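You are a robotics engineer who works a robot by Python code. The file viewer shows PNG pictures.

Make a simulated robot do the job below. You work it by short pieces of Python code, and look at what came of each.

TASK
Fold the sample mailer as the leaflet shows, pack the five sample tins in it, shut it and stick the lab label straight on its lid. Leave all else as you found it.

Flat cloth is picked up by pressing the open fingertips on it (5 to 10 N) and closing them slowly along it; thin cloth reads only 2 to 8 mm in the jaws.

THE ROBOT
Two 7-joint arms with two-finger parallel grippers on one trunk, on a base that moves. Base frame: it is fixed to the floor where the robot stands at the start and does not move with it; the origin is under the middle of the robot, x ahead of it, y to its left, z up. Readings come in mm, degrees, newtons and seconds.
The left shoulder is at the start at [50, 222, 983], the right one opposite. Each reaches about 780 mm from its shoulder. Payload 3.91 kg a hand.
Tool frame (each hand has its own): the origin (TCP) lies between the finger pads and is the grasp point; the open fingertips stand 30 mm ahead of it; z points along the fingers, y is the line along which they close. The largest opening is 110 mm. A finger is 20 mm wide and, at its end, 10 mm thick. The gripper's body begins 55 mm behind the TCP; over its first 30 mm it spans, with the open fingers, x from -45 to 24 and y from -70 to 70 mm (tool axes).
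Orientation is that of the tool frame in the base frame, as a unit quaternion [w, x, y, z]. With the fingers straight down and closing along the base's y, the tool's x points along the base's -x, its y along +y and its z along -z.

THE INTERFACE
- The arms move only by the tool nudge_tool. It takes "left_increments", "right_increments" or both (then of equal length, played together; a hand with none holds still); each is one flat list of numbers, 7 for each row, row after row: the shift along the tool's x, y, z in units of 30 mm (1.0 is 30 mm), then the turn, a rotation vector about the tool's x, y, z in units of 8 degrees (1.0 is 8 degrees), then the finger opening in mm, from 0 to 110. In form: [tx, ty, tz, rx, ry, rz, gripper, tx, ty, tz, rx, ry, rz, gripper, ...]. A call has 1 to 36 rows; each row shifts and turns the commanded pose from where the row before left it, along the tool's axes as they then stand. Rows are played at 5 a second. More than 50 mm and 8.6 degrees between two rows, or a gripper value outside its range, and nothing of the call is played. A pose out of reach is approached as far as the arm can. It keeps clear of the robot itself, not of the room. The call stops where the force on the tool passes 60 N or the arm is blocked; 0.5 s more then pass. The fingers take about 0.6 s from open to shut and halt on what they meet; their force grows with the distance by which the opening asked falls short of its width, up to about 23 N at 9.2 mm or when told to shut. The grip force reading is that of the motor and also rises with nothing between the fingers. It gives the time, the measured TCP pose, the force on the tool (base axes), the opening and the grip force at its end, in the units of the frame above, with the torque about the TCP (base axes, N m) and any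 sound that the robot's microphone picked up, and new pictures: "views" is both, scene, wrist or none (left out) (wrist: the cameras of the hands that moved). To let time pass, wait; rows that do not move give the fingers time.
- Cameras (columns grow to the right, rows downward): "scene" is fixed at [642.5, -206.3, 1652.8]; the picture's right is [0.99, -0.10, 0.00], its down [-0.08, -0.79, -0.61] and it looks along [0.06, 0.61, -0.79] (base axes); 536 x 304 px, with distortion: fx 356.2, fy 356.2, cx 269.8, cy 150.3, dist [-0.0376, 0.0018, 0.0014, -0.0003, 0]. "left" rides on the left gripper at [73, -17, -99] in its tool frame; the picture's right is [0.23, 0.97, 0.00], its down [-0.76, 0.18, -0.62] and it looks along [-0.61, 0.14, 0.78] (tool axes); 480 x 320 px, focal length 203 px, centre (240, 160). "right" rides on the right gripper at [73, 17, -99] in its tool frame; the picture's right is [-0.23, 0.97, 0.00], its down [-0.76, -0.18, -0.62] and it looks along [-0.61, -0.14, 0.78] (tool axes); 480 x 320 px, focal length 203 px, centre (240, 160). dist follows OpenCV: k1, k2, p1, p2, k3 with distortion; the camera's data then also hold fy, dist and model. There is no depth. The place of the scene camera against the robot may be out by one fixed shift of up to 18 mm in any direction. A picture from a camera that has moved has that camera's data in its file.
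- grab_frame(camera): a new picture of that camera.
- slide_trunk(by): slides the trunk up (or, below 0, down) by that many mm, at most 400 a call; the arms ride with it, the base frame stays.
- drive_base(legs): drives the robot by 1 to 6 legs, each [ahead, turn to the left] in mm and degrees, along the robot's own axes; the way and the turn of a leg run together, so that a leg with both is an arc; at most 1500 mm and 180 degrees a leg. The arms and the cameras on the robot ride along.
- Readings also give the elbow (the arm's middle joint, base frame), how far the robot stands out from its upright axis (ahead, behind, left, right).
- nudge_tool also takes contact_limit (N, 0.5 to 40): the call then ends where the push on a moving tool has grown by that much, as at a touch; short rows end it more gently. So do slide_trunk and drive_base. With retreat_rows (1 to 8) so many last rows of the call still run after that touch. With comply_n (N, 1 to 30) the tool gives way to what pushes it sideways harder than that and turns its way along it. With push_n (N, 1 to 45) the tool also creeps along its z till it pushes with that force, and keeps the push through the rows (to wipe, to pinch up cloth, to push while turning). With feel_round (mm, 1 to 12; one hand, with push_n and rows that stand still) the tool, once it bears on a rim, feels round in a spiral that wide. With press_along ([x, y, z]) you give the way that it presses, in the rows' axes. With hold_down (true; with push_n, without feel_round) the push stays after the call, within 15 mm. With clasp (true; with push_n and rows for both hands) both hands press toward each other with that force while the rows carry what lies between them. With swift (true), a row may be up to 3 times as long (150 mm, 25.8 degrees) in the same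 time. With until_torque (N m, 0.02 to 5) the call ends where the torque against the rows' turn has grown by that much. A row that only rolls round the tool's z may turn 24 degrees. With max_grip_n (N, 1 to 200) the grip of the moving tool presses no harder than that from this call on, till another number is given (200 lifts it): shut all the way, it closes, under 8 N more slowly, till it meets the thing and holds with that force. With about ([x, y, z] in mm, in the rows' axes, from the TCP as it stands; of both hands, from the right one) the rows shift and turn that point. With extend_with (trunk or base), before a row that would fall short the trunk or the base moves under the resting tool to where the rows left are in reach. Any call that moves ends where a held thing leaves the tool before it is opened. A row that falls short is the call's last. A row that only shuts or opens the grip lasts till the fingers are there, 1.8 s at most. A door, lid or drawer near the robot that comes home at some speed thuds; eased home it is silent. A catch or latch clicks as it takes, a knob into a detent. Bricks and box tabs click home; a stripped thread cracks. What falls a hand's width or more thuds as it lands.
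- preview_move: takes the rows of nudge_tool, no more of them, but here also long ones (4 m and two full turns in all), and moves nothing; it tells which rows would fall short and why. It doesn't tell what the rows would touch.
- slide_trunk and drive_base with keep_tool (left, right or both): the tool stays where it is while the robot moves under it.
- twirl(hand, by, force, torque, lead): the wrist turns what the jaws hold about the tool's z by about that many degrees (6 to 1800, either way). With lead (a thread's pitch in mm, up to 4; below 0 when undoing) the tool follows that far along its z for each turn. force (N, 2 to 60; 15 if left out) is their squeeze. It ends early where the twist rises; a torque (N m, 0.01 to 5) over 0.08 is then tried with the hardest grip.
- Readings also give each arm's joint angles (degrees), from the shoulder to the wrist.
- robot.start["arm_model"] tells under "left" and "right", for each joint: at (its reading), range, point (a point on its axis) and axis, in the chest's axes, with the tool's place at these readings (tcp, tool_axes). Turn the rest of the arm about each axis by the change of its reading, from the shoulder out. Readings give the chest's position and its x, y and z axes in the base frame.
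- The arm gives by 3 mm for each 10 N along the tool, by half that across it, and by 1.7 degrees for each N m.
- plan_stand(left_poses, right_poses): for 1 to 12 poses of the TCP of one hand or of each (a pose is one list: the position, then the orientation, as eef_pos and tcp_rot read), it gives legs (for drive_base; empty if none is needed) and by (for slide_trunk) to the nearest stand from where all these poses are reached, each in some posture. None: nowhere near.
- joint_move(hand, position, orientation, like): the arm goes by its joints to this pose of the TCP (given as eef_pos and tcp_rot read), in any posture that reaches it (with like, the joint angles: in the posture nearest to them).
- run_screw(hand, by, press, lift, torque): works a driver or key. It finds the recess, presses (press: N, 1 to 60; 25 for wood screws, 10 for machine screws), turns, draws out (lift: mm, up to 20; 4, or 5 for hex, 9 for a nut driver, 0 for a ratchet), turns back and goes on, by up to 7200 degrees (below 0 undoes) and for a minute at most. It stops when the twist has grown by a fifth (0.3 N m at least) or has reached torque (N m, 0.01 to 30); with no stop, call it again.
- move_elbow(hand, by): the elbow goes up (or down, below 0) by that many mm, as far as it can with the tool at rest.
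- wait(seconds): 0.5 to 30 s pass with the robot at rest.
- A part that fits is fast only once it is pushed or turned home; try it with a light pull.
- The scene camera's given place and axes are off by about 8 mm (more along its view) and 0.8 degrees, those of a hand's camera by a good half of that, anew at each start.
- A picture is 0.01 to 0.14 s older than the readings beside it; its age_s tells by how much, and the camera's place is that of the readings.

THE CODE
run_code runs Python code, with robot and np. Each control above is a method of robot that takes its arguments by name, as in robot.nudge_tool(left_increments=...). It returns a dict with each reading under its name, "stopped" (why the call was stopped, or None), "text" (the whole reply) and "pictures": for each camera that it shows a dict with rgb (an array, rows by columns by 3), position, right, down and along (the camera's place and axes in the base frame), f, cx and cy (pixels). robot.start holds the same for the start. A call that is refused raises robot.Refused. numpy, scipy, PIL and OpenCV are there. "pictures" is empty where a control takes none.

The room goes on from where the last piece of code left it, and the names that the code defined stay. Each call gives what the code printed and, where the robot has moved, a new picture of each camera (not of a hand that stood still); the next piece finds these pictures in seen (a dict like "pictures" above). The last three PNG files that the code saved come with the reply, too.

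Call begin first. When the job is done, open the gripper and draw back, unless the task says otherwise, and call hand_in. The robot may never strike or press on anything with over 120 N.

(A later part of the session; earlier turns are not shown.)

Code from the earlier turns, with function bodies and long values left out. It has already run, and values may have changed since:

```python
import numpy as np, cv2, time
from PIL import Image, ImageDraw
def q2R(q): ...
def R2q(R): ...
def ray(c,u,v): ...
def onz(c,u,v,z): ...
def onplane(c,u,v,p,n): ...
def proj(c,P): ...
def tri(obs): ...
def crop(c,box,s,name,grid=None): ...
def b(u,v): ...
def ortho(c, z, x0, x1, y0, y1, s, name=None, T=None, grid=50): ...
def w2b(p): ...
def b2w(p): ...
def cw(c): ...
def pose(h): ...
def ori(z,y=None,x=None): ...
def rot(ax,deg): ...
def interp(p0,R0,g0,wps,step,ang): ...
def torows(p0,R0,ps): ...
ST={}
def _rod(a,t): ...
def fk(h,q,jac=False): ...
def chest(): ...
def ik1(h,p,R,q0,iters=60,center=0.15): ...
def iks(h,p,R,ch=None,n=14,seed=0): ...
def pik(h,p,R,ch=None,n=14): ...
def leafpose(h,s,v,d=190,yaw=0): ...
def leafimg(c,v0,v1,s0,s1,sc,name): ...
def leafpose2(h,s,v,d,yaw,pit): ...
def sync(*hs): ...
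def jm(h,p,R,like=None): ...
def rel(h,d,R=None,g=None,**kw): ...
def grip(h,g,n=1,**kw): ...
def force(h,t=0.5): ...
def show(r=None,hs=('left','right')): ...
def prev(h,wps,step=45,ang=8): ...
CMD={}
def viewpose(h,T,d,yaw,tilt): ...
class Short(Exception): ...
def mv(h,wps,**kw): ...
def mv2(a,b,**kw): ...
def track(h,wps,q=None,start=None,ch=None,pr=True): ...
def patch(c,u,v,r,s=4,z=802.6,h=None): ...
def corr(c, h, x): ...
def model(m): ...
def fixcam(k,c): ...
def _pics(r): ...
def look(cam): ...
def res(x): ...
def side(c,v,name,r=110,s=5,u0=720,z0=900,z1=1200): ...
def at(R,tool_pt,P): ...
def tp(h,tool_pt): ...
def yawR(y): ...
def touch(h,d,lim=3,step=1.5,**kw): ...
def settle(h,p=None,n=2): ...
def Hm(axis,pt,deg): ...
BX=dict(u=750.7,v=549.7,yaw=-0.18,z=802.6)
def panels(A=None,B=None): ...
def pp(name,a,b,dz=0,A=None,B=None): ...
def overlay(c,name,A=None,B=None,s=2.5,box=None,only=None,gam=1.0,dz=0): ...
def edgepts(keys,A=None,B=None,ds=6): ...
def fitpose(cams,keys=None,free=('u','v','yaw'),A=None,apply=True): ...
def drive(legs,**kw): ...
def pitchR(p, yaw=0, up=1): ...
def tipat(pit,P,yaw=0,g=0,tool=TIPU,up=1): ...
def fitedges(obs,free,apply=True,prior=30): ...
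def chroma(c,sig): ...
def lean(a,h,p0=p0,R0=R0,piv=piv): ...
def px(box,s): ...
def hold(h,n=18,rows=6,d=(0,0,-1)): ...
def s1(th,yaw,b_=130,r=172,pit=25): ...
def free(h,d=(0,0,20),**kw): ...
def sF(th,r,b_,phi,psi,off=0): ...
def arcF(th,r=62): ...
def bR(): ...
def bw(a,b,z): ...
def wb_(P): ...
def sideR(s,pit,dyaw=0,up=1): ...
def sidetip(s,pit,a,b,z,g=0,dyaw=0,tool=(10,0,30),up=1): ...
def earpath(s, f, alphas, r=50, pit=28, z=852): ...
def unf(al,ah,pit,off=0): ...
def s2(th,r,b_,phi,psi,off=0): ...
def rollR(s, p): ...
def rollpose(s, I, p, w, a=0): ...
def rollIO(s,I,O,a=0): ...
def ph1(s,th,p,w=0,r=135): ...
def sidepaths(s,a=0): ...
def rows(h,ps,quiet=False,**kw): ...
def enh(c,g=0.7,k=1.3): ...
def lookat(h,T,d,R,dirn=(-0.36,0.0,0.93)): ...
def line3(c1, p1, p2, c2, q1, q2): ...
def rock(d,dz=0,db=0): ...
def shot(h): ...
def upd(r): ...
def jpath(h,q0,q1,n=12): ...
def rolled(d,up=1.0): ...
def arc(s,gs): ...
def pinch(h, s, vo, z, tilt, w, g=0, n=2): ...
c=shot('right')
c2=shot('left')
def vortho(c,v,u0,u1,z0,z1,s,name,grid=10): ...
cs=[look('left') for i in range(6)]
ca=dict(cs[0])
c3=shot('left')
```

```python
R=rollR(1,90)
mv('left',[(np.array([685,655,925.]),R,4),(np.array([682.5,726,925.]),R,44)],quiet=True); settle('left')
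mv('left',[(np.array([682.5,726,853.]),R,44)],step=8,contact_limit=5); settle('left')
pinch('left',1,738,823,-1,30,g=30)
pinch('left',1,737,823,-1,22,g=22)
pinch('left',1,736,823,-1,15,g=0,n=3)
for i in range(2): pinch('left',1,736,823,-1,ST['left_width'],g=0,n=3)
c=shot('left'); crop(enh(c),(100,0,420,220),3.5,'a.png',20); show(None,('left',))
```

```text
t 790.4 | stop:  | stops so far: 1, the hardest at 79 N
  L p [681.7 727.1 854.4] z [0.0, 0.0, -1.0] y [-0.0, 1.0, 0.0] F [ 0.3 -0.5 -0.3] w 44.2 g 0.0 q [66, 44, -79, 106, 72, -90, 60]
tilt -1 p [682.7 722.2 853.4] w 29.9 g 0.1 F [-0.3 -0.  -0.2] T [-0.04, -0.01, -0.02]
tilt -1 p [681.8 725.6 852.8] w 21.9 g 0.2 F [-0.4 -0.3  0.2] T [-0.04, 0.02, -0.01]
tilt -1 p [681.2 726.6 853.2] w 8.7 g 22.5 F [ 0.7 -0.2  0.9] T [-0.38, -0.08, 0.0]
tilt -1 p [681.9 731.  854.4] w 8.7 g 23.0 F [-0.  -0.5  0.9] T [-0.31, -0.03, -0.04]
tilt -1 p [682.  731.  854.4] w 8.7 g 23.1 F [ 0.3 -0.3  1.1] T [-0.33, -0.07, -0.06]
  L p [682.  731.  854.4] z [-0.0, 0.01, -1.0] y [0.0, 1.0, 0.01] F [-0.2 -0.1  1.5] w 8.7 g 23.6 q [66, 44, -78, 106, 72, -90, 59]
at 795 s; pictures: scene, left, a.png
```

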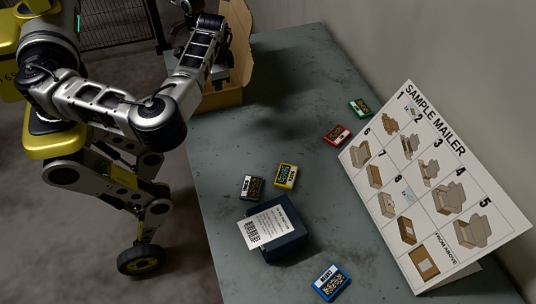

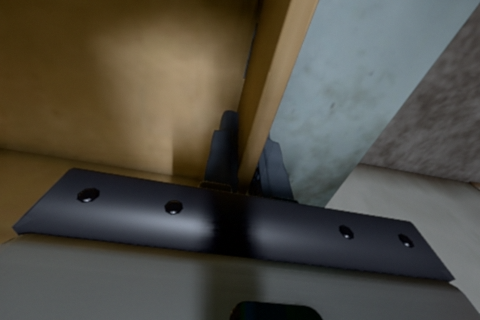

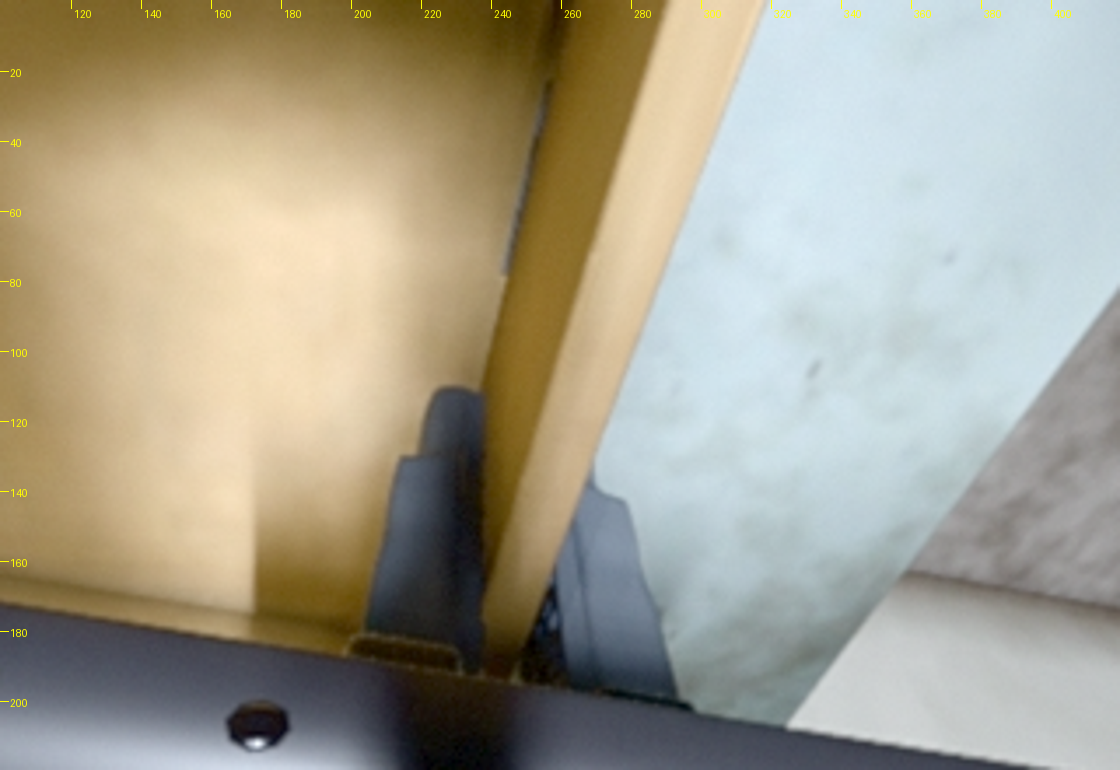

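```python
pinch('left',1,735.5,823,-0.3,9,g=0,n=2)
sync('left')
r=upd(robot.nudge_tool(left_increments=[0,0,0,0,0,0,0]*8,push_n=14)); sync('left'); show(r,('left',))
grip('left',26,3)
mv('left',[(np.array([682.5,731,925.]),R,26)],step=15,quiet=True)
def spine(h,s,b,n=0,a=0):
    R=rollR(s,90)
    mv(h,[(bw(a,s*b,CMD[h][0][2]),R,0),(bw(a,s*b,916),R,0)],quiet=True); settle(h)
    z=[]
    for k in range(14):
        rel(h,[0,0,-1],quiet=True,tail=2); f=b2w(ST[h+'_mean force'])[2]; z.append((round(pose(h)[0][2]-30,1),round(f,1)))
        if f>4: break
    print(b,z[-5:])
    if n:
        r=upd(robot.nudge_tool(**{h+'_increments':[0,0,0,0,0,0,0]*10},push_n=n)); sync(h); print(' pressed',pose(h)[0],b2w(ST[h+'_ft_force']))
    free(h,[0,0,12])
spine('left',1,111,22)
spine('left',1,111)
spine('left',1,135)
```

```text
tilt -0.3 p [681.9 731.1 854.1] w 8.7 g 22.7 F [-0.1  0.   1.2] T [-0.13, -0.02, 0.02]
t 797.3 | stop:  | stops so far: 1, the hardest at 79 N
  L p [682.  731.1 854.1] z [-0.0, 0.01, -1.0] y [-0.0, 1.0, 0.01] F [-1.7  1.4 15.4] w 8.7 g 23.2 q [66, 44, -78, 105, 72, -90, 59]
t 799.2 | stop:  | stops so far: 1, the hardest at 79 N
  L p [684.  730.4 852.8] z [-0.0, 0.0, -1.0] y [0.0, 1.0, 0.0] F [-0.6  0.2 -0.3] w 25.9 g 0.2 q [66, 44, -78, 105, 72, -90, 59]
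111 [(np.float64(879.3), np.float64(1.4)), (np.float64(878.1), np.float64(2.4)), (np.float64(874.4), np.float64(0.5)), (np.float64(875.3), np.float64(0.2)), (np.float64(873.7), np.float64(1.0))]
 pressed [682.7 720.8 850.3] [ 0.3 -1.4  0.1]
111 [(np.float64(876.1), np.float64(-0.1)), (np.float64(875.4), np.float64(-0.2)), (np.float64(875.4), np.float64(-0.2)), (np.float64(874.5), np.float64(-0.3)), (np.float64(873.7), np.float64(0.4))]
135 [(np.float64(881.4), np.float64(-0.1)), (np.float64(880.1), np.float64(0.2)), (np.float64(879.9), np.float64(2.6)), (np.float64(879.9), np.float64(3.1)), (np.float64(879.8), np.float64(4.7))]
at 837 s; pictures: scene, left
```

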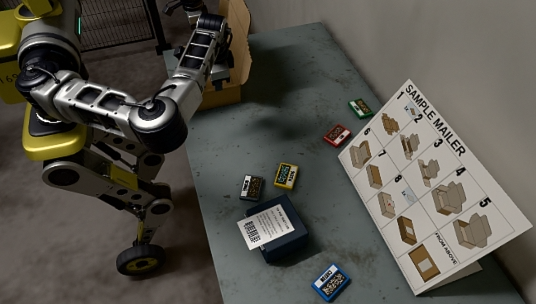

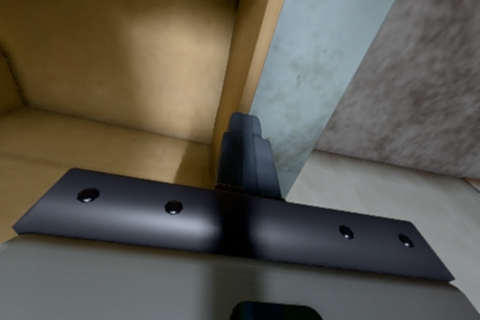

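```python
R=rollR(1,90)
mv('left',[(np.array([690,735,925.]),R,4),(np.array([690,655,925.]),R,4),(np.array([690,655,847.]),R,4)],step=25,quiet=True)
c3=shot('left'); crop(enh(c3),(200,0,440,200),5,'a.png',20)
i1=ortho(enh(c3),802.6,600,780,690,760,6,grid=10)
mv('left',[(np.array([690,570,847.]),R,4)],step=25,quiet=True)
c4=shot('left'); i2=ortho(enh(c4),802.6,600,780,690,760,6,grid=10); i3=ortho(enh(c4,0.7,1.8),802.6,600,780,465,535,6,grid=10)
def cat(ims,name):
    W=sum(i.width for i in ims)+6*(len(ims)-1);H=max(i.height for i in ims); o=Image.new('RGB',(W,H),'white');x=0
    for i in ims: o.paste(i,(x,0)); x+=i.width+6
    o.save(name)
cat([i1,i2,i3],'b.png'); print(c3['position'],c4['position'])
```

```text
[620.5 639.1 944.4] [620.7 552.9 941.4]
at 841 s; pictures: scene, left, a.png, b.png
```

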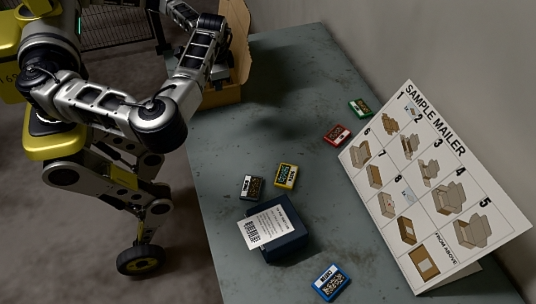

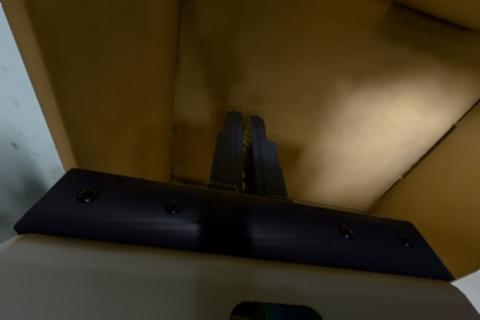

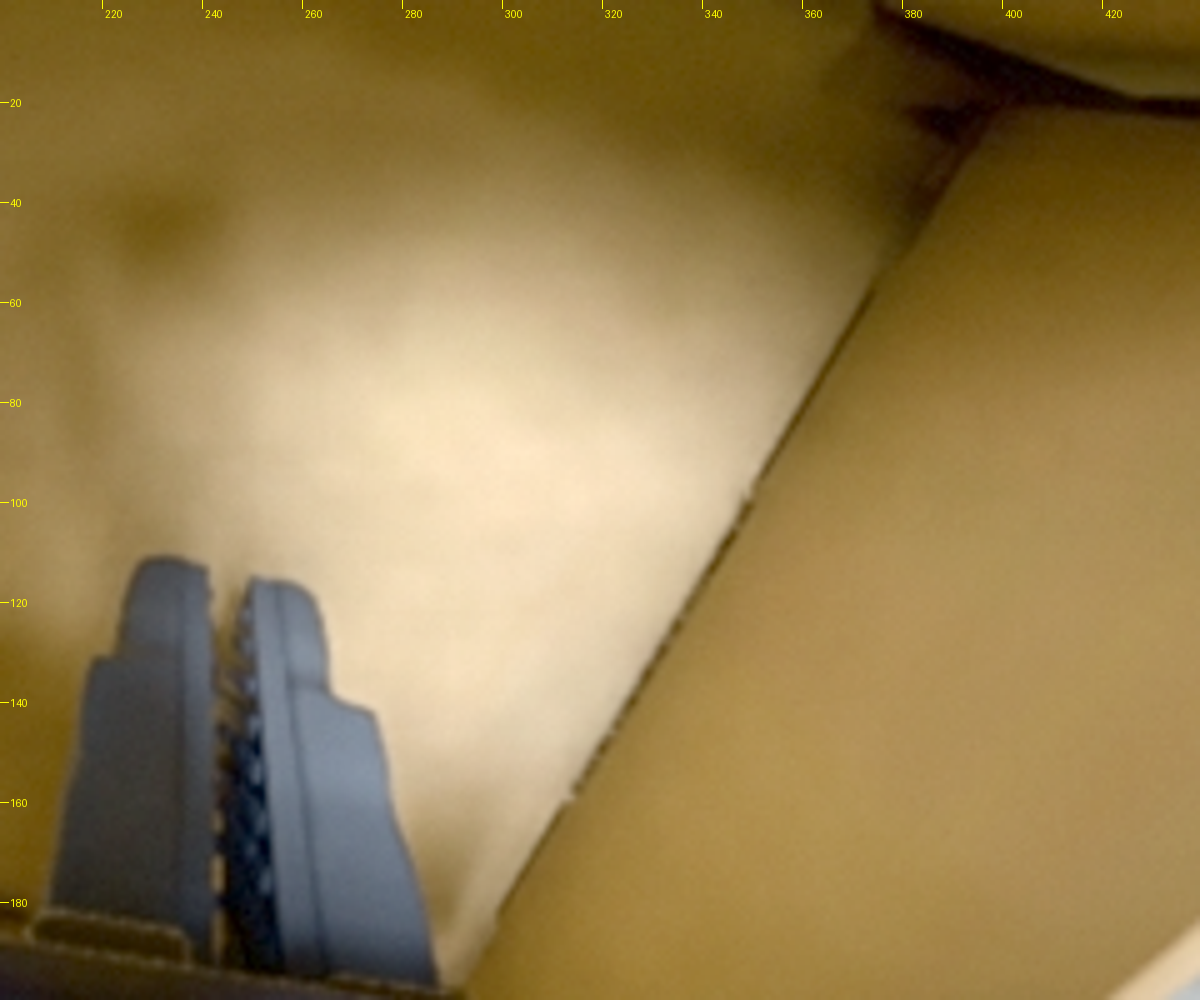

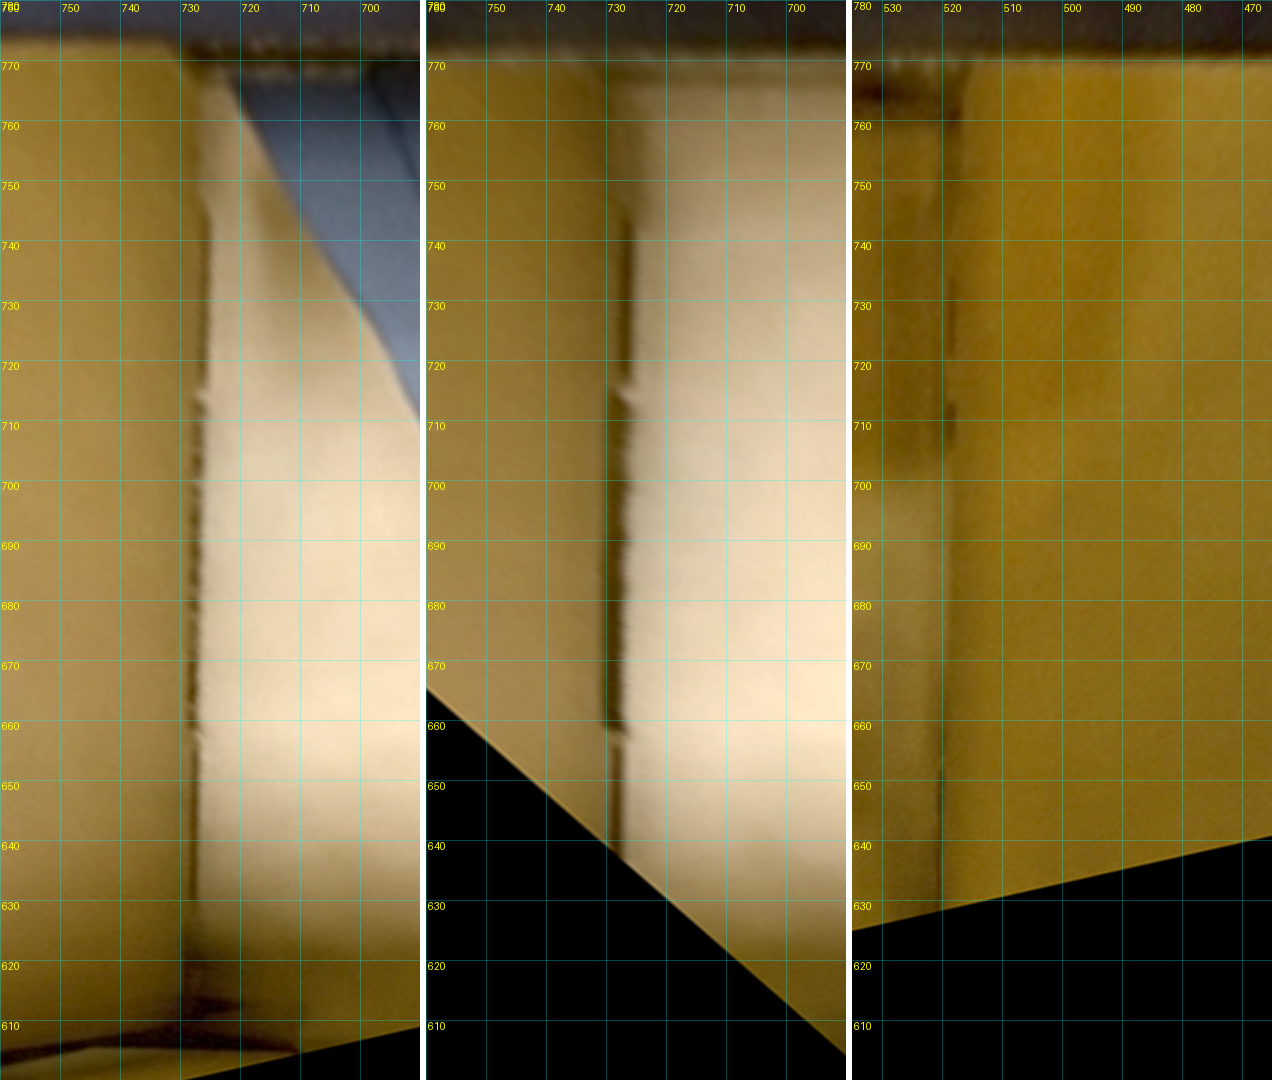

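```python
BX.update(u=686,v=623,yaw=0)
R=rollR(1,90)
mv('left',[(np.array([688,600,925.]),R,4),(np.array([686,740,925.]),R,50)],quiet=True); settle('left')
mv('left',[(np.array([686,740,853.]),R,50)],step=8,contact_limit=5); settle('left')
pinch('left',1,752,823,0,30,g=30)
pinch('left',1,751,823,0,22,g=22)
pinch('left',1,750,823,0,15,g=14)
pinch('left',1,749,823,0,9,g=0,n=4)
sync('left')
ims=[]
def snap(h,v0,lab=''):
    c=shot(h); im=ortho(enh(c),802.6,610,700,v0-15,v0+15,8,grid=10); ImageDraw.Draw(im).text((60,30),lab+' t=%.0f'%ST['t'],fill=(255,0,0)); ims.append(im)
snap('left',738,'pinched')
for g in(7,11,15,40): grip('left',g,3,quiet=True)
snap('left',738,'open')
for w in(5,15,30): upd(robot.wait(seconds=w)); snap('left',738)
cat(ims,'a.png')
```

```text
t 846.8 | stop:  | stops so far: 1, the hardest at 79 N
  L p [685.1 738.7 855.1] z [-0.0, 0.0, -1.0] y [0.0, 1.0, 0.0] F [-0.3 -1.   0.4] w 50.2 g 0.0 q [64, 45, -74, 106, 72, -92, 57]
tilt 0 p [685.9 736.8 851.9] w 30.3 g 0.1 F [0.4 0.1 0.4] T [0.03, 0.0, 0.0]
tilt 0 p [685.4 741.2 853.4] w 22.5 g 0.0 F [0.5 1.  0.5] T [-0.01, -0.01, 0.01]
tilt 0 p [685.5 742.8 853.5] w 16.0 g 4.4 F [ 0.1 -0.7  0.5] T [-0.12, -0.05, -0.01]
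tilt 0 p [685.7 744.  853.9] w 8.8 g 22.8 F [-1.5  0.7  2.2] T [0.02, 0.04, -0.01]
at 906 s; pictures: scene, left, a.png
```

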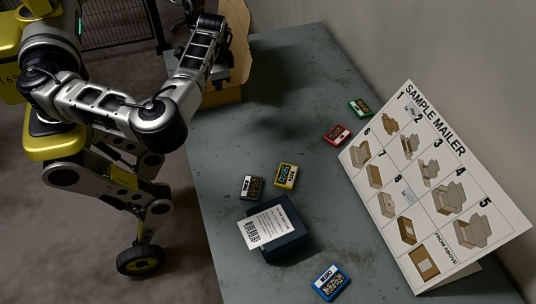

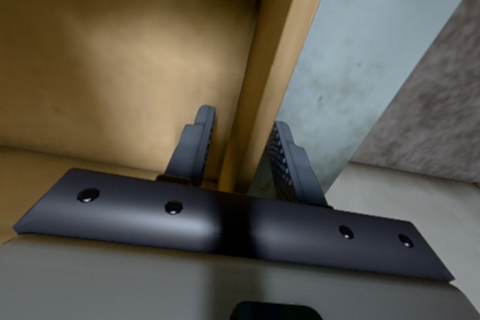

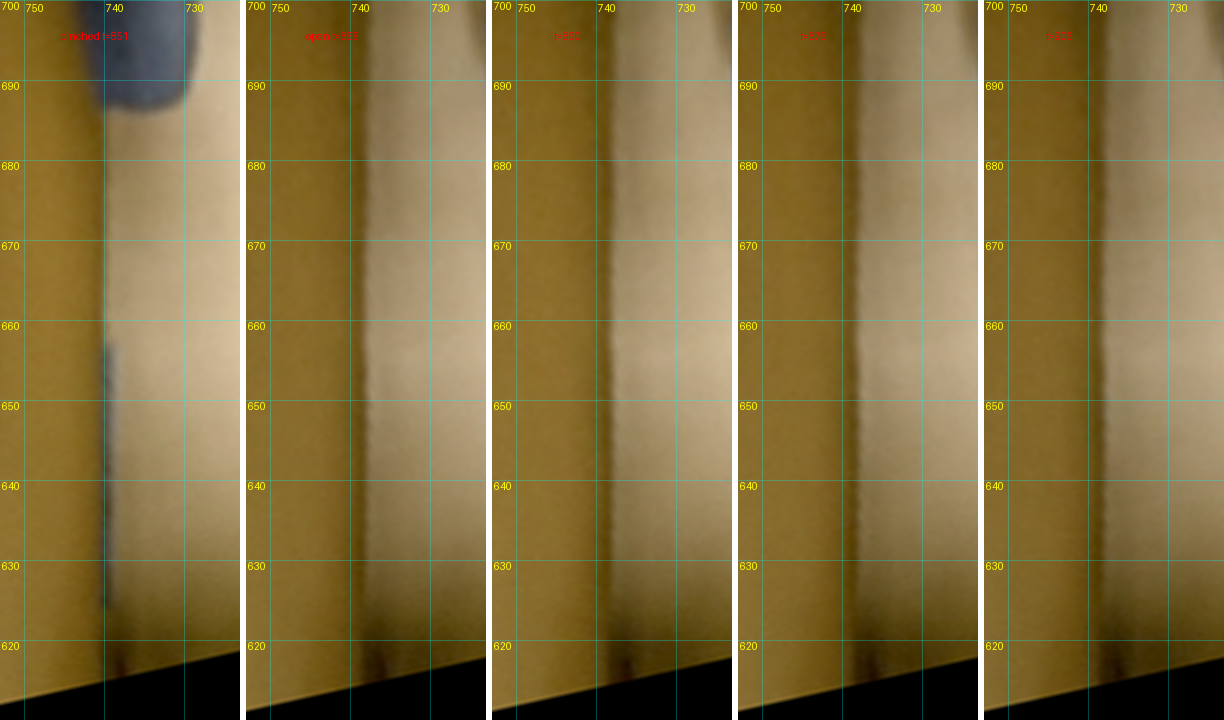

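```python
BX.update(u=685,v=622,yaw=0)
mv('left',[(np.array([685,744,925.]),rollR(1,90),40)],step=15,quiet=True)
def overspine(h,s,b=121,a=0,tilt=13,z=886):
    R=rollR(s,90+tilt); p=at(R,[0,0,30],bw(a,s*b,z))
    mv(h,[(p+[0,0,8],R,0),(p,R,0)],quiet=True); settle(h)
def probe(h,fmax=4,n=12,dz=0.8):
    z=[]
    for k in range(n):
        rel(h,[0,0,-dz],quiet=True,tail=2); f=b2w(ST[h+'_mean force']); z.append((round(float(tp(h,[0,0,30])[2]),1),round(float(f[2]),1)))
        if f[2]>fmax: break
    print(z[-7:],'v',round(tp(h,[0,0,30])[1],1))
overspine('left',1,z=884)
probe('left',fmax=18,n=22)
c=shot('left'); ims=[]; snap('left',738,'pressed'); show(None,('left',))
cat(ims,'a.png')
```

```text
[(879.7, 8.7), (879.7, 10.8), (879.7, 12.2), (879.7, 13.0), (879.6, 15.0), (879.6, 16.9), (879.4, 19.1)] v 742.8
  L p [684.9 735.9 908.6] z [0.0, 0.23, -0.97] y [-0.01, 0.97, 0.23] F [ 1.3  2.5 18.8] w 0.0 g 17.3 q [79, 40, -84, 106, 76, -103, 65]
at 921 s; pictures: scene, left, a.png
```

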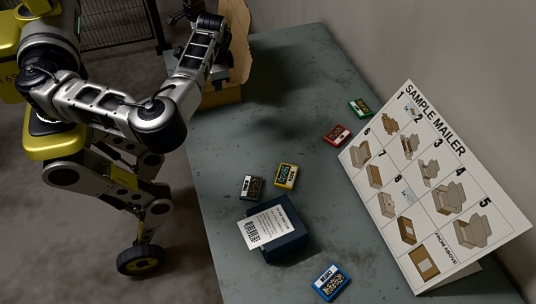

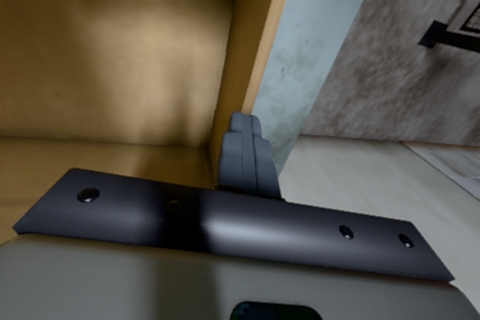

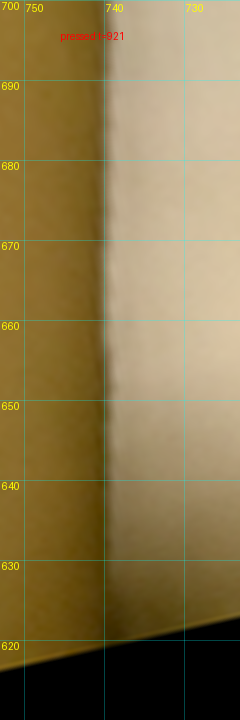

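```python
hold('left',20); upd(robot.wait(seconds=20)); show(None,('left',))
sync('left'); z=[]
for k in range(12):
    rel('left',[0,0,0.7],quiet=True,tail=2); f=b2w(ST['left_mean force']); z.append((round(float(tp('left',[0,0,30])[2]),1),round(float(f[2]),1)))
print(z)
z=[]
for k in range(14):
    rel('left',[0,0,-0.8],quiet=True,tail=2); f=b2w(ST['left_mean force']); z.append((round(float(tp('left',[0,0,30])[2]),1),round(float(f[2]),1)))
    if f[2]>9: break
print(z)
free('left',[0,0,15])
```

```text
t 922.6 | stop:  | stops so far: 1, the hardest at 79 N
  L p [684.9 735.9 908.5] z [0.0, 0.23, -0.97] y [-0.0, 0.97, 0.23] F [ 0.5  1.8 20.6] w 0.0 g 16.7 q [79, 40, -84, 106, 76, -103, 65]
  L p [684.9 735.8 908.5] z [0.0, 0.23, -0.97] y [-0.01, 0.97, 0.23] F [-0.2  1.7 21.7] w 0.0 g 17.2 q [79, 40, -84, 106, 76, -103, 65]
[(879.4, 18.4), (879.4, 18.7), (879.4, 14.6), (879.4, 14.7), (879.4, 12.9), (879.5, 10.2), (879.5, 8.5), (879.5, 9.0), (879.6, 6.6), (879.6, 5.2), (879.7, 4.4), (881.3, 2.7)]
[(881.2, 4.5), (881.1, 6.8), (881.0, 9.2)]
at 954 s; pictures: scene, left
```

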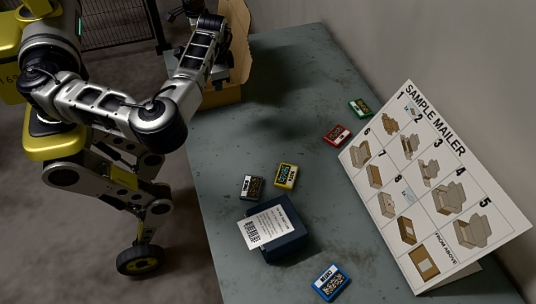

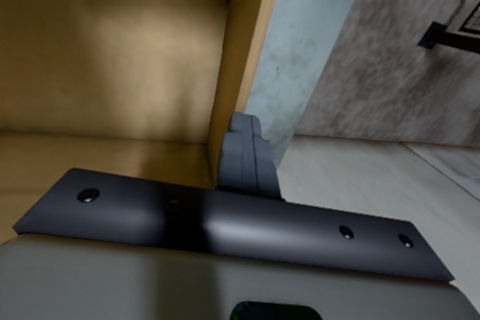

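```python
cc=dict(c3); cc['position']=np.array([619.4,633.3,947.7])
print('t784',[onz(cc,*uv,802.6) for uv in((20,100),(33,125),(44,150))])
cc=dict(c3); cc['position']=np.array([682.5-70,744.3-17,922+99.])
print('t837',[onz(cc,*uv,802.6) for uv in((5,55),(15,78),(22,100))])
print('t840',[onz(c3,*uv,802.6) for uv in((20,100),)])
R=rollR(1,90)
mv('left',[(np.array([690,735,935.]),R,4),(np.array([700,635,935.]),R,4),(np.array([700,635,880.]),R,4)],step=25,quiet=True)
c4=shot('left'); i2=ortho(enh(c4),802.6,600,780,700,770,6,grid=10); i3=ortho(enh(c4,0.7,1.8),802.6,600,780,475,545,6,grid=10)
cat([i2,i3],'a.png'); crop(enh(c3,0.7,1.6),(0,0,160,200),5,'b.png',20)
```

```text
t784 [array([712.7, 486.1, 802.6]), array([733.8, 487.3, 802.6]), array([759.3, 487. , 802.6])]
t837 [array([705. , 511.3, 802.6]), array([727.4, 511.1, 802.6]), array([752.4, 508. , 802.6])]
t840 [array([711.7, 495.4, 802.6])]
at 957 s; pictures: scene, left, a.png, b.png
```

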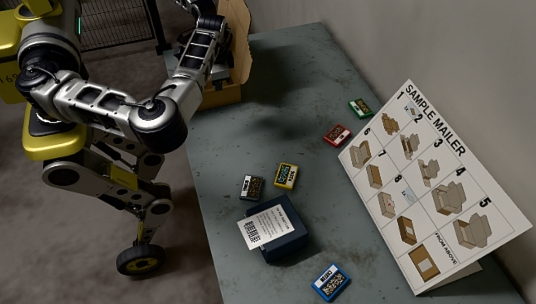

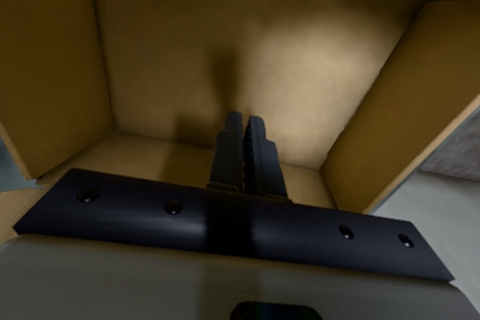

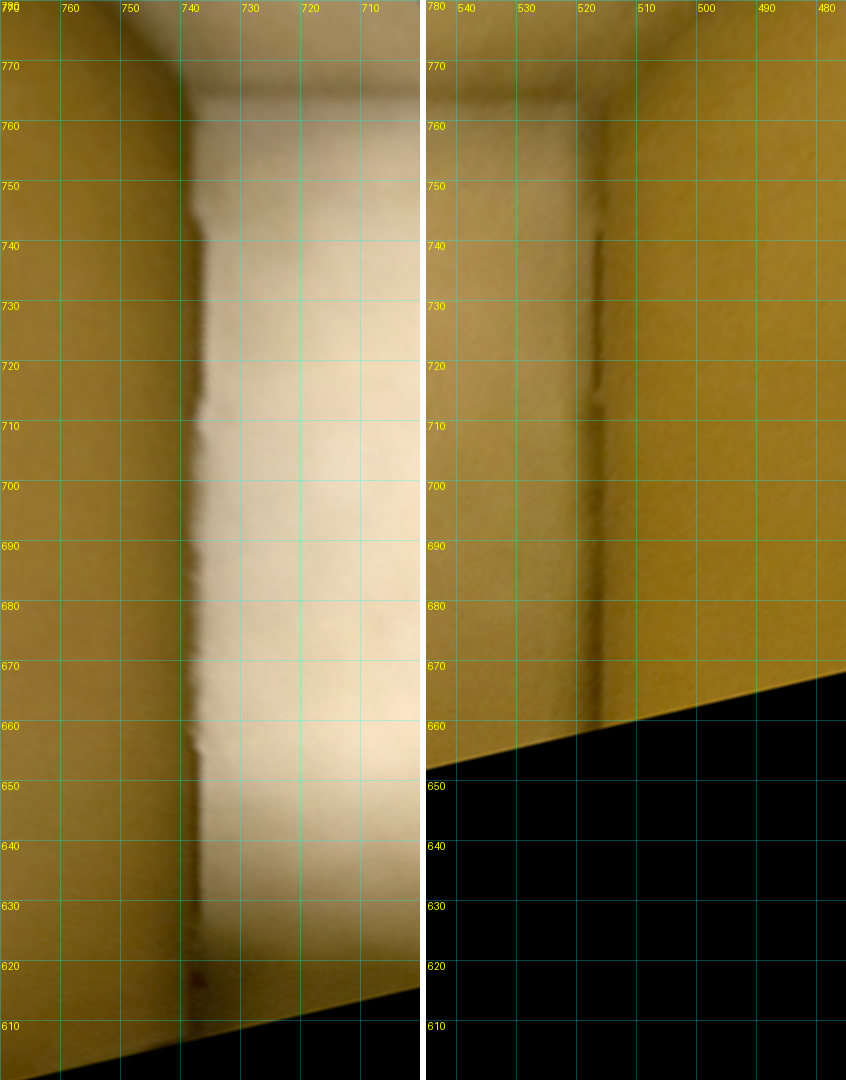

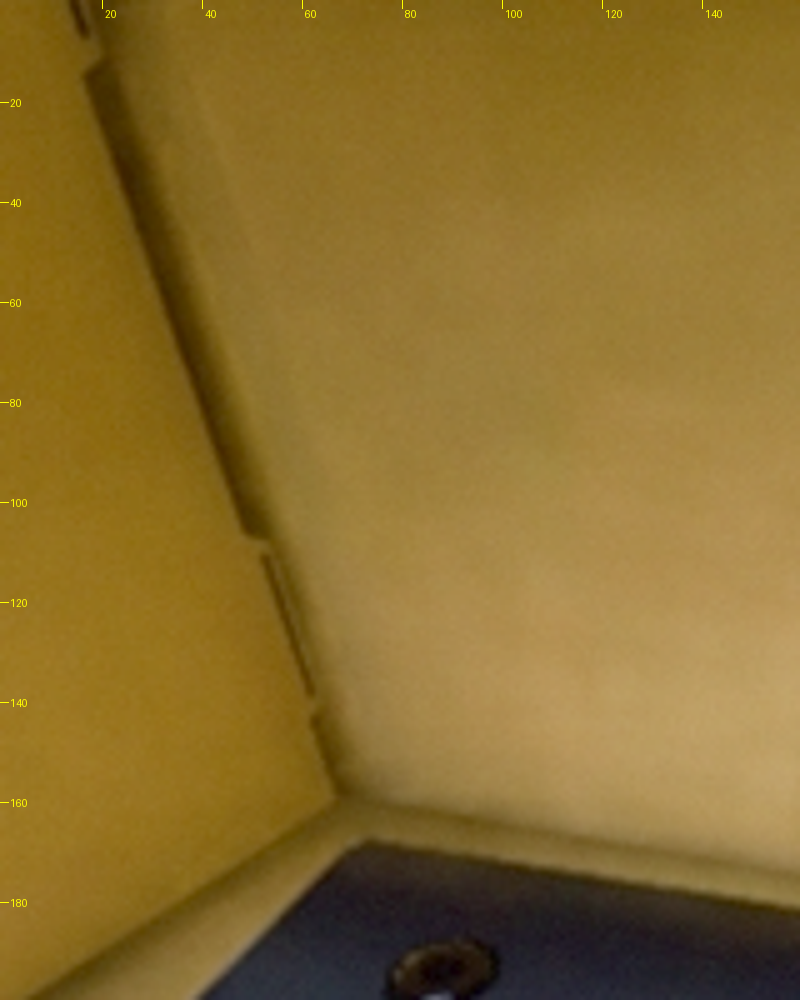

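```python
R=rollR(1,90)
mv('left',[(np.array([695,640,925.]),R,4),(np.array([685,743.5,925.]),R,30)],quiet=True); settle('left')
mv('left',[(np.array([685,743.5,855.]),R,30)],step=8,contact_limit=5,quiet=True); settle('left')
grip('left',17,2,quiet=True)
t=touch('left',[0,0,-19],lim=3,step=1.0); print(t,pose('left')[0],b2w(ST['left_ft_force']))
ims=[]; snap('left',738,'palm'); cat(ims,'a.png')
```

```text
False [685.6 743.8 834.7] [0.8 0.  0.1]
at 968 s; pictures: scene, left, a.png
```

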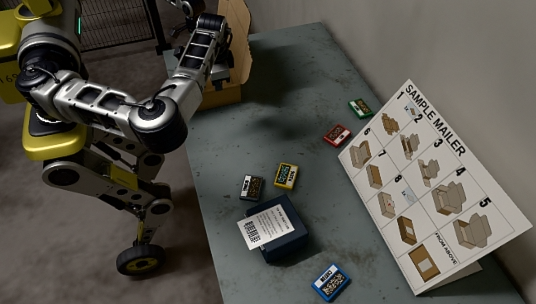

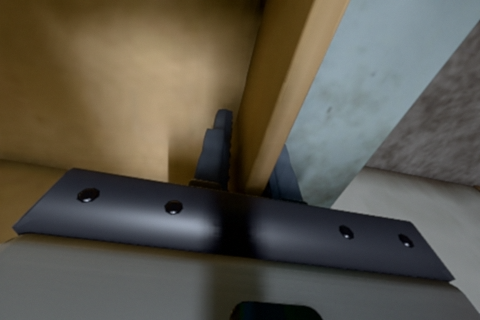

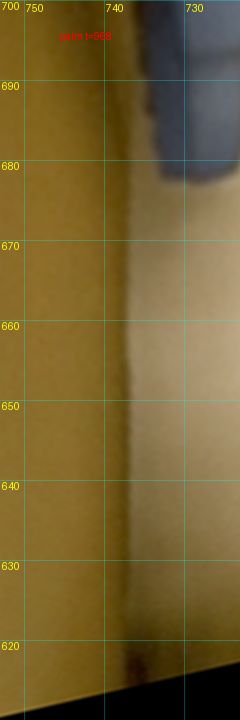

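```python
rel('left',[0,0,2],quiet=True)
ims=[]
for n in(2,4,6,9,13,18,200):
    grip('left',0,3,quiet=True,max_grip_n=n); upd(robot.wait(seconds=0.5))
    print(n,pose('left')[0],'w',ST['left_width'],'g',ST['left_grip_force'],b2w(ST['left_mean force']),b2w(ST['left_wrist_torque']).round(2).tolist())
    c=look('left'); im=ortho(enh(c),802.6,610,680,728,748,8,grid=10); ImageDraw.Draw(im).text((60,30),str(n),fill=(255,0,0)); ims.append(im)
cat(ims,'a.png')
```

```text
2 [684.8 744.7 838.7] w 9.4 g 2.4 [-0.1 -0.2 -0.1] [-0.03, 0.01, -0.05]
4 [684.8 744.7 838.7] w 9.4 g 2.6 [ 0.1  0.2 -0. ] [0.01, -0.03, -0.02]
6 [684.8 744.7 838.7] w 9.0 g 6.7 [-0.5  0.  -0.1] [-0.05, -0.02, -0.01]
9 [684.8 744.7 838.7] w 9.0 g 9.0 [-0.   0.  -0.3] [-0.01, 0.01, -0.05]
13 [684.8 744.7 838.7] w 8.9 g 13.2 [ 0.   0.1 -0.2] [-0.0, -0.01, 0.0]
18 [684.8 744.7 838.7] w 8.9 g 13.7 [-0.  -0.4 -0.2] [0.02, 0.03, -0.02]
200 [684.8 744.8 838.7] w 8.8 g 23.1 [ 0.1 -0.2  0.2] [-0.04, -0.02, 0.01]
at 978 s; pictures: scene, left, a.png
```

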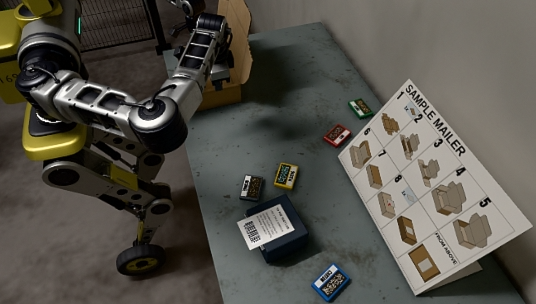

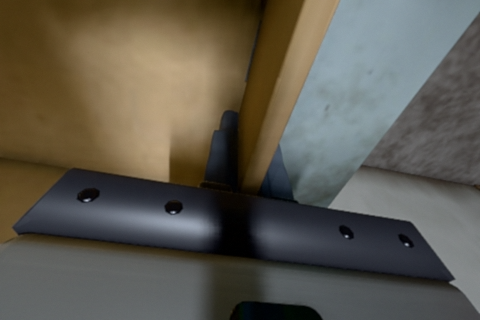

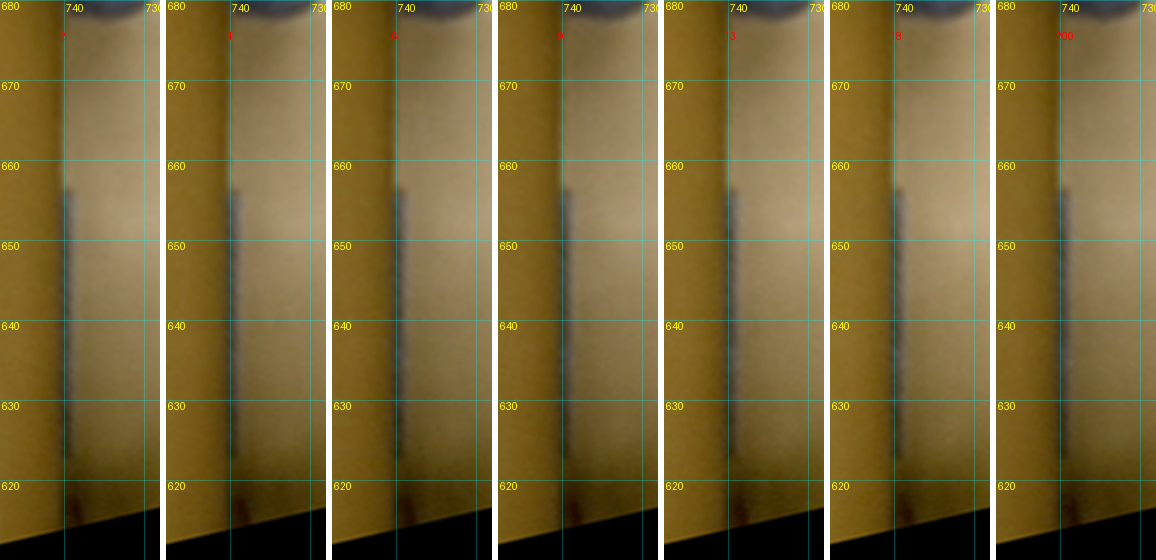

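```python
grip('left',16,2,quiet=True); sync('left')
rel('left',[0,0,16],step=8,quiet=True)
grip('left',0,4,quiet=True,max_grip_n=13); sync('left')
print(pose('left')[0],ST['left_width'],ST['left_grip_force'])
z=[]
for k in range(18):
    r=rel('left',[0,0,-1.2],quiet=True,tail=2); f=b2w(ST['left_mean force']); z.append((round(float(pose('left')[0][2]),1),round(float(f[2]),1),ST['left_width']))
    if f[2]>42 or pose('left')[0][2]<845: break
print(z)
ims=[]; snap('left',738,'wiped'); cat(ims,'a.png')
```

```text
[684.7 744.2 855. ] 9.1 12.2
  !!  985.7 heard: click, click
  !!  987.1 heard: click, click
[(855.0, 2.9, 9.1), (855.0, 6.7, 9.1), (855.0, 8.2, 9.1), (855.0, 8.2, 9.1), (854.7, 12.4, 9.2), (852.7, 14.0, 9.1), (852.2, 15.8, 9.2), (853.0, 17.4, 9.2), (850.9, 17.6, 9.2), (850.7, 16.9, 9.1), (849.7, 18.2, 9.8), (847.4, 16.1, 8.9), (847.2, 17.3, 8.9), (847.1, 17.1, 8.9), (845.9, 18.0, 9.4), (845.6, 17.8, 9.3), (841.8, 17.7, 9.4)]
at 993 s; pictures: scene, left, a.png
```

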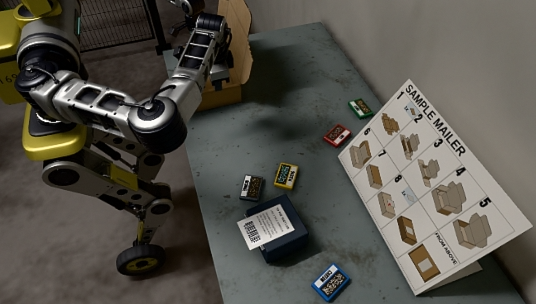

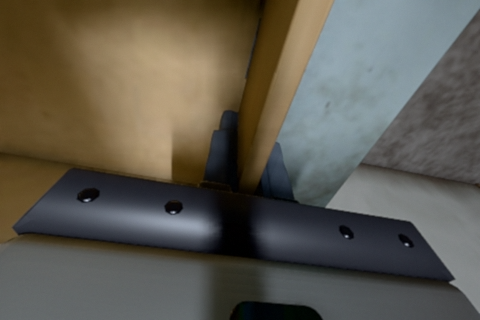

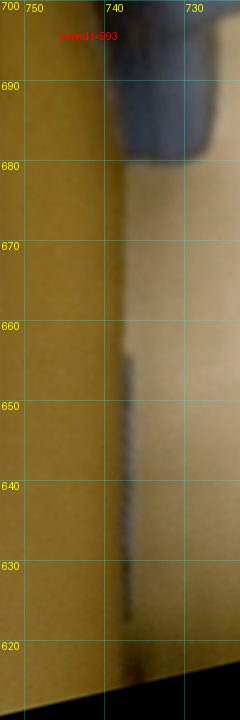

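```python
upd(robot.wait(seconds=15)); print(b2w(ST['left_mean force']))
grip('left',20,3,quiet=True); sync('left')
ims=[]; snap('left',738,'released')
mv('left',[(np.array([685,743,925.]),rollR(1,90),20)],step=15,quiet=True,max_grip_n=200)
BX.update(v=620.5)
overspine('left',1,z=883)
probe('left',fmax=5,n=14)
free('left',[0,0,15])
R=rollR(1,90)
mv('left',[(np.array([690,735,935.]),R,4),(np.array([700,635,935.]),R,4),(np.array([700,635,880.]),R,4)],step=25,quiet=True)
c4=shot('left'); i2=ortho(enh(c4),802.6,600,780,700,770,6,grid=10); i3=ortho(enh(c4,0.7,1.8),802.6,600,780,475,545,6,grid=10)
cat(ims+[i2,i3],'a.png')
```

```text
[-2.3 -1.9 16.9]
[(882.2, -0.1), (879.9, 0.1), (879.4, 0.5), (878.7, 2.1), (878.7, 2.3), (878.5, 4.8), (878.4, 6.4)] v 741.1
at 1023 s; pictures: scene, left, a.png
```

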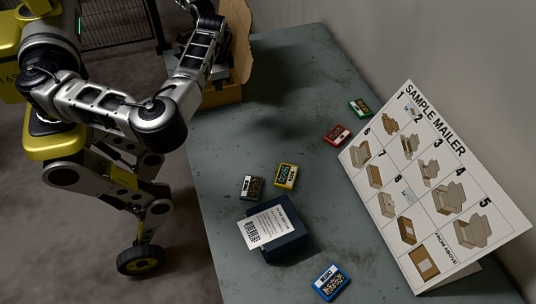

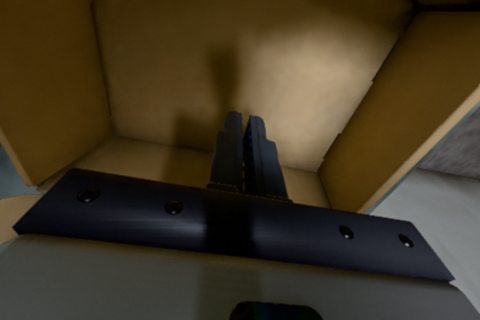

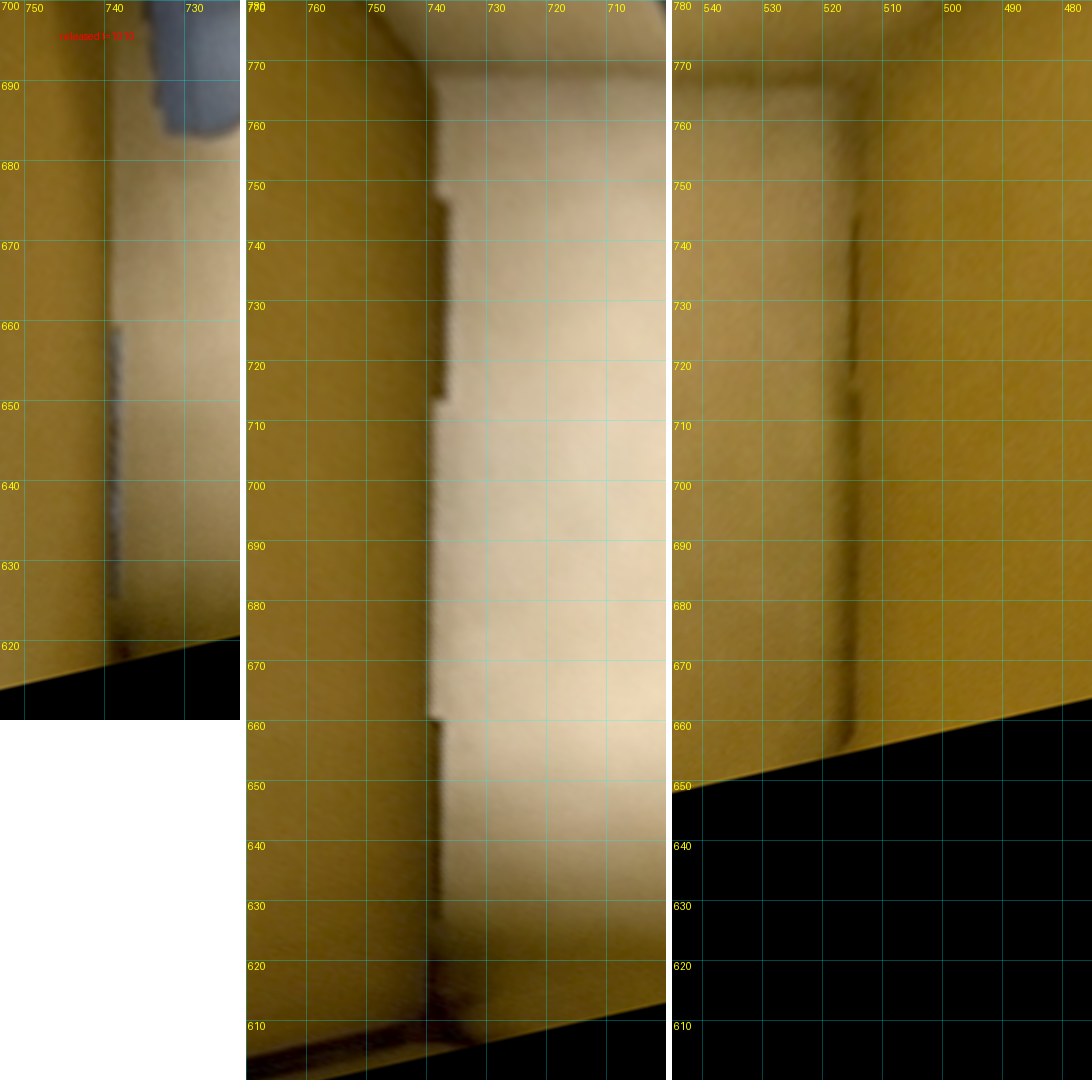

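```python
BX.update(u=686.5,v=620.4)
mv('left',[(np.array([690,650,940.]),rollR(1,90),4),(np.array([680,720,960.]),rollR(1,90),4)],quiet=True)
R=rollR(-1,90)
mv('right',[(np.array([686,502,930.]),R,50)],quiet=True); settle('right')
mv('right',[(np.array([686,502,853.]),R,50)],step=8,contact_limit=5); settle('right')
pinch('right',-1,489,823,0,30,g=30)
pinch('right',-1,490.5,823,0,22,g=22)
pinch('right',-1,491.5,823,0,15,g=14)
pinch('right',-1,492.8,823,0,9,g=0,n=4)
sync('right')
grip('right',0,3,quiet=True,max_grip_n=13); print(pose('right')[0],ST['right_width'],ST['right_grip_force'])
z=[]
for k in range(18):
    r=rel('right',[0,0,-1.2],quiet=True,tail=1); f=b2w(ST['right_ft_force']); z.append((round(float(pose('right')[0][2]),1),round(float(f[2]),1),ST['right_width']))
    if f[2]>42 or pose('right')[0][2]<843: break
print(z)
c=shot('right'); crop(enh(c),(100,0,420,220),3.5,'a.png',20)
```

```text
t 1030.7 | stop:  | stops so far: 1, the hardest at 79 N
  R p [687.4 502.6 852.4] z [0.0, -0.0, -1.0] y [-0.0, 1.0, -0.0] F [ 0.4 -1.4  0.3] w 49.7 g 0.0 q [84, 22, -101, 96, 83, -77, 76]
tilt 0 p [687.5 503.4 853.6] w 29.5 g 0.0 F [-0.7 -0.2 -0.1] T [0.0, 0.0, -0.03]
tilt 0 p [686.7 502.6 853.4] w 21.9 g 0.1 F [ 0.2  0.1 -0.3] T [0.02, -0.01, -0.02]
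tilt 0 p [686.7 499.2 852.8] w 15.4 g 3.1 F [-0.1  0.8 -0.3] T [0.15, -0.02, -0.05]
tilt 0 p [686.5 494.5 854.1] w 8.7 g 22.9 F [-0.3  0.4 -0.1] T [0.03, -0.03, -0.01]
[686.5 494.6 854. ] 9.2 14.1
  !!  1039.2 heard: click, click
  !!  1039.7 heard: click, click
[(854.0, 2.8, 9.2), (854.0, 3.9, 9.2), (854.0, 9.5, 9.2), (854.0, 11.2, 9.2), (853.8, 15.4, 9.3), (853.9, 16.8, 9.6), (853.7, 16.9, 9.1), (852.6, 18.4, 9.4), (851.0, 19.0, 9.5), (850.1, 20.0, 9.6), (847.4, 17.8, 9.3), (847.0, 19.2, 9.4), (846.0, 18.3, 9.3), (845.6, 18.9, 9.4), (844.9, 18.6, 9.5), (844.5, 19.0, 9.4), (839.5, 15.6, 9.3)]
at 1045 s; pictures: scene, right, left, a.png
```

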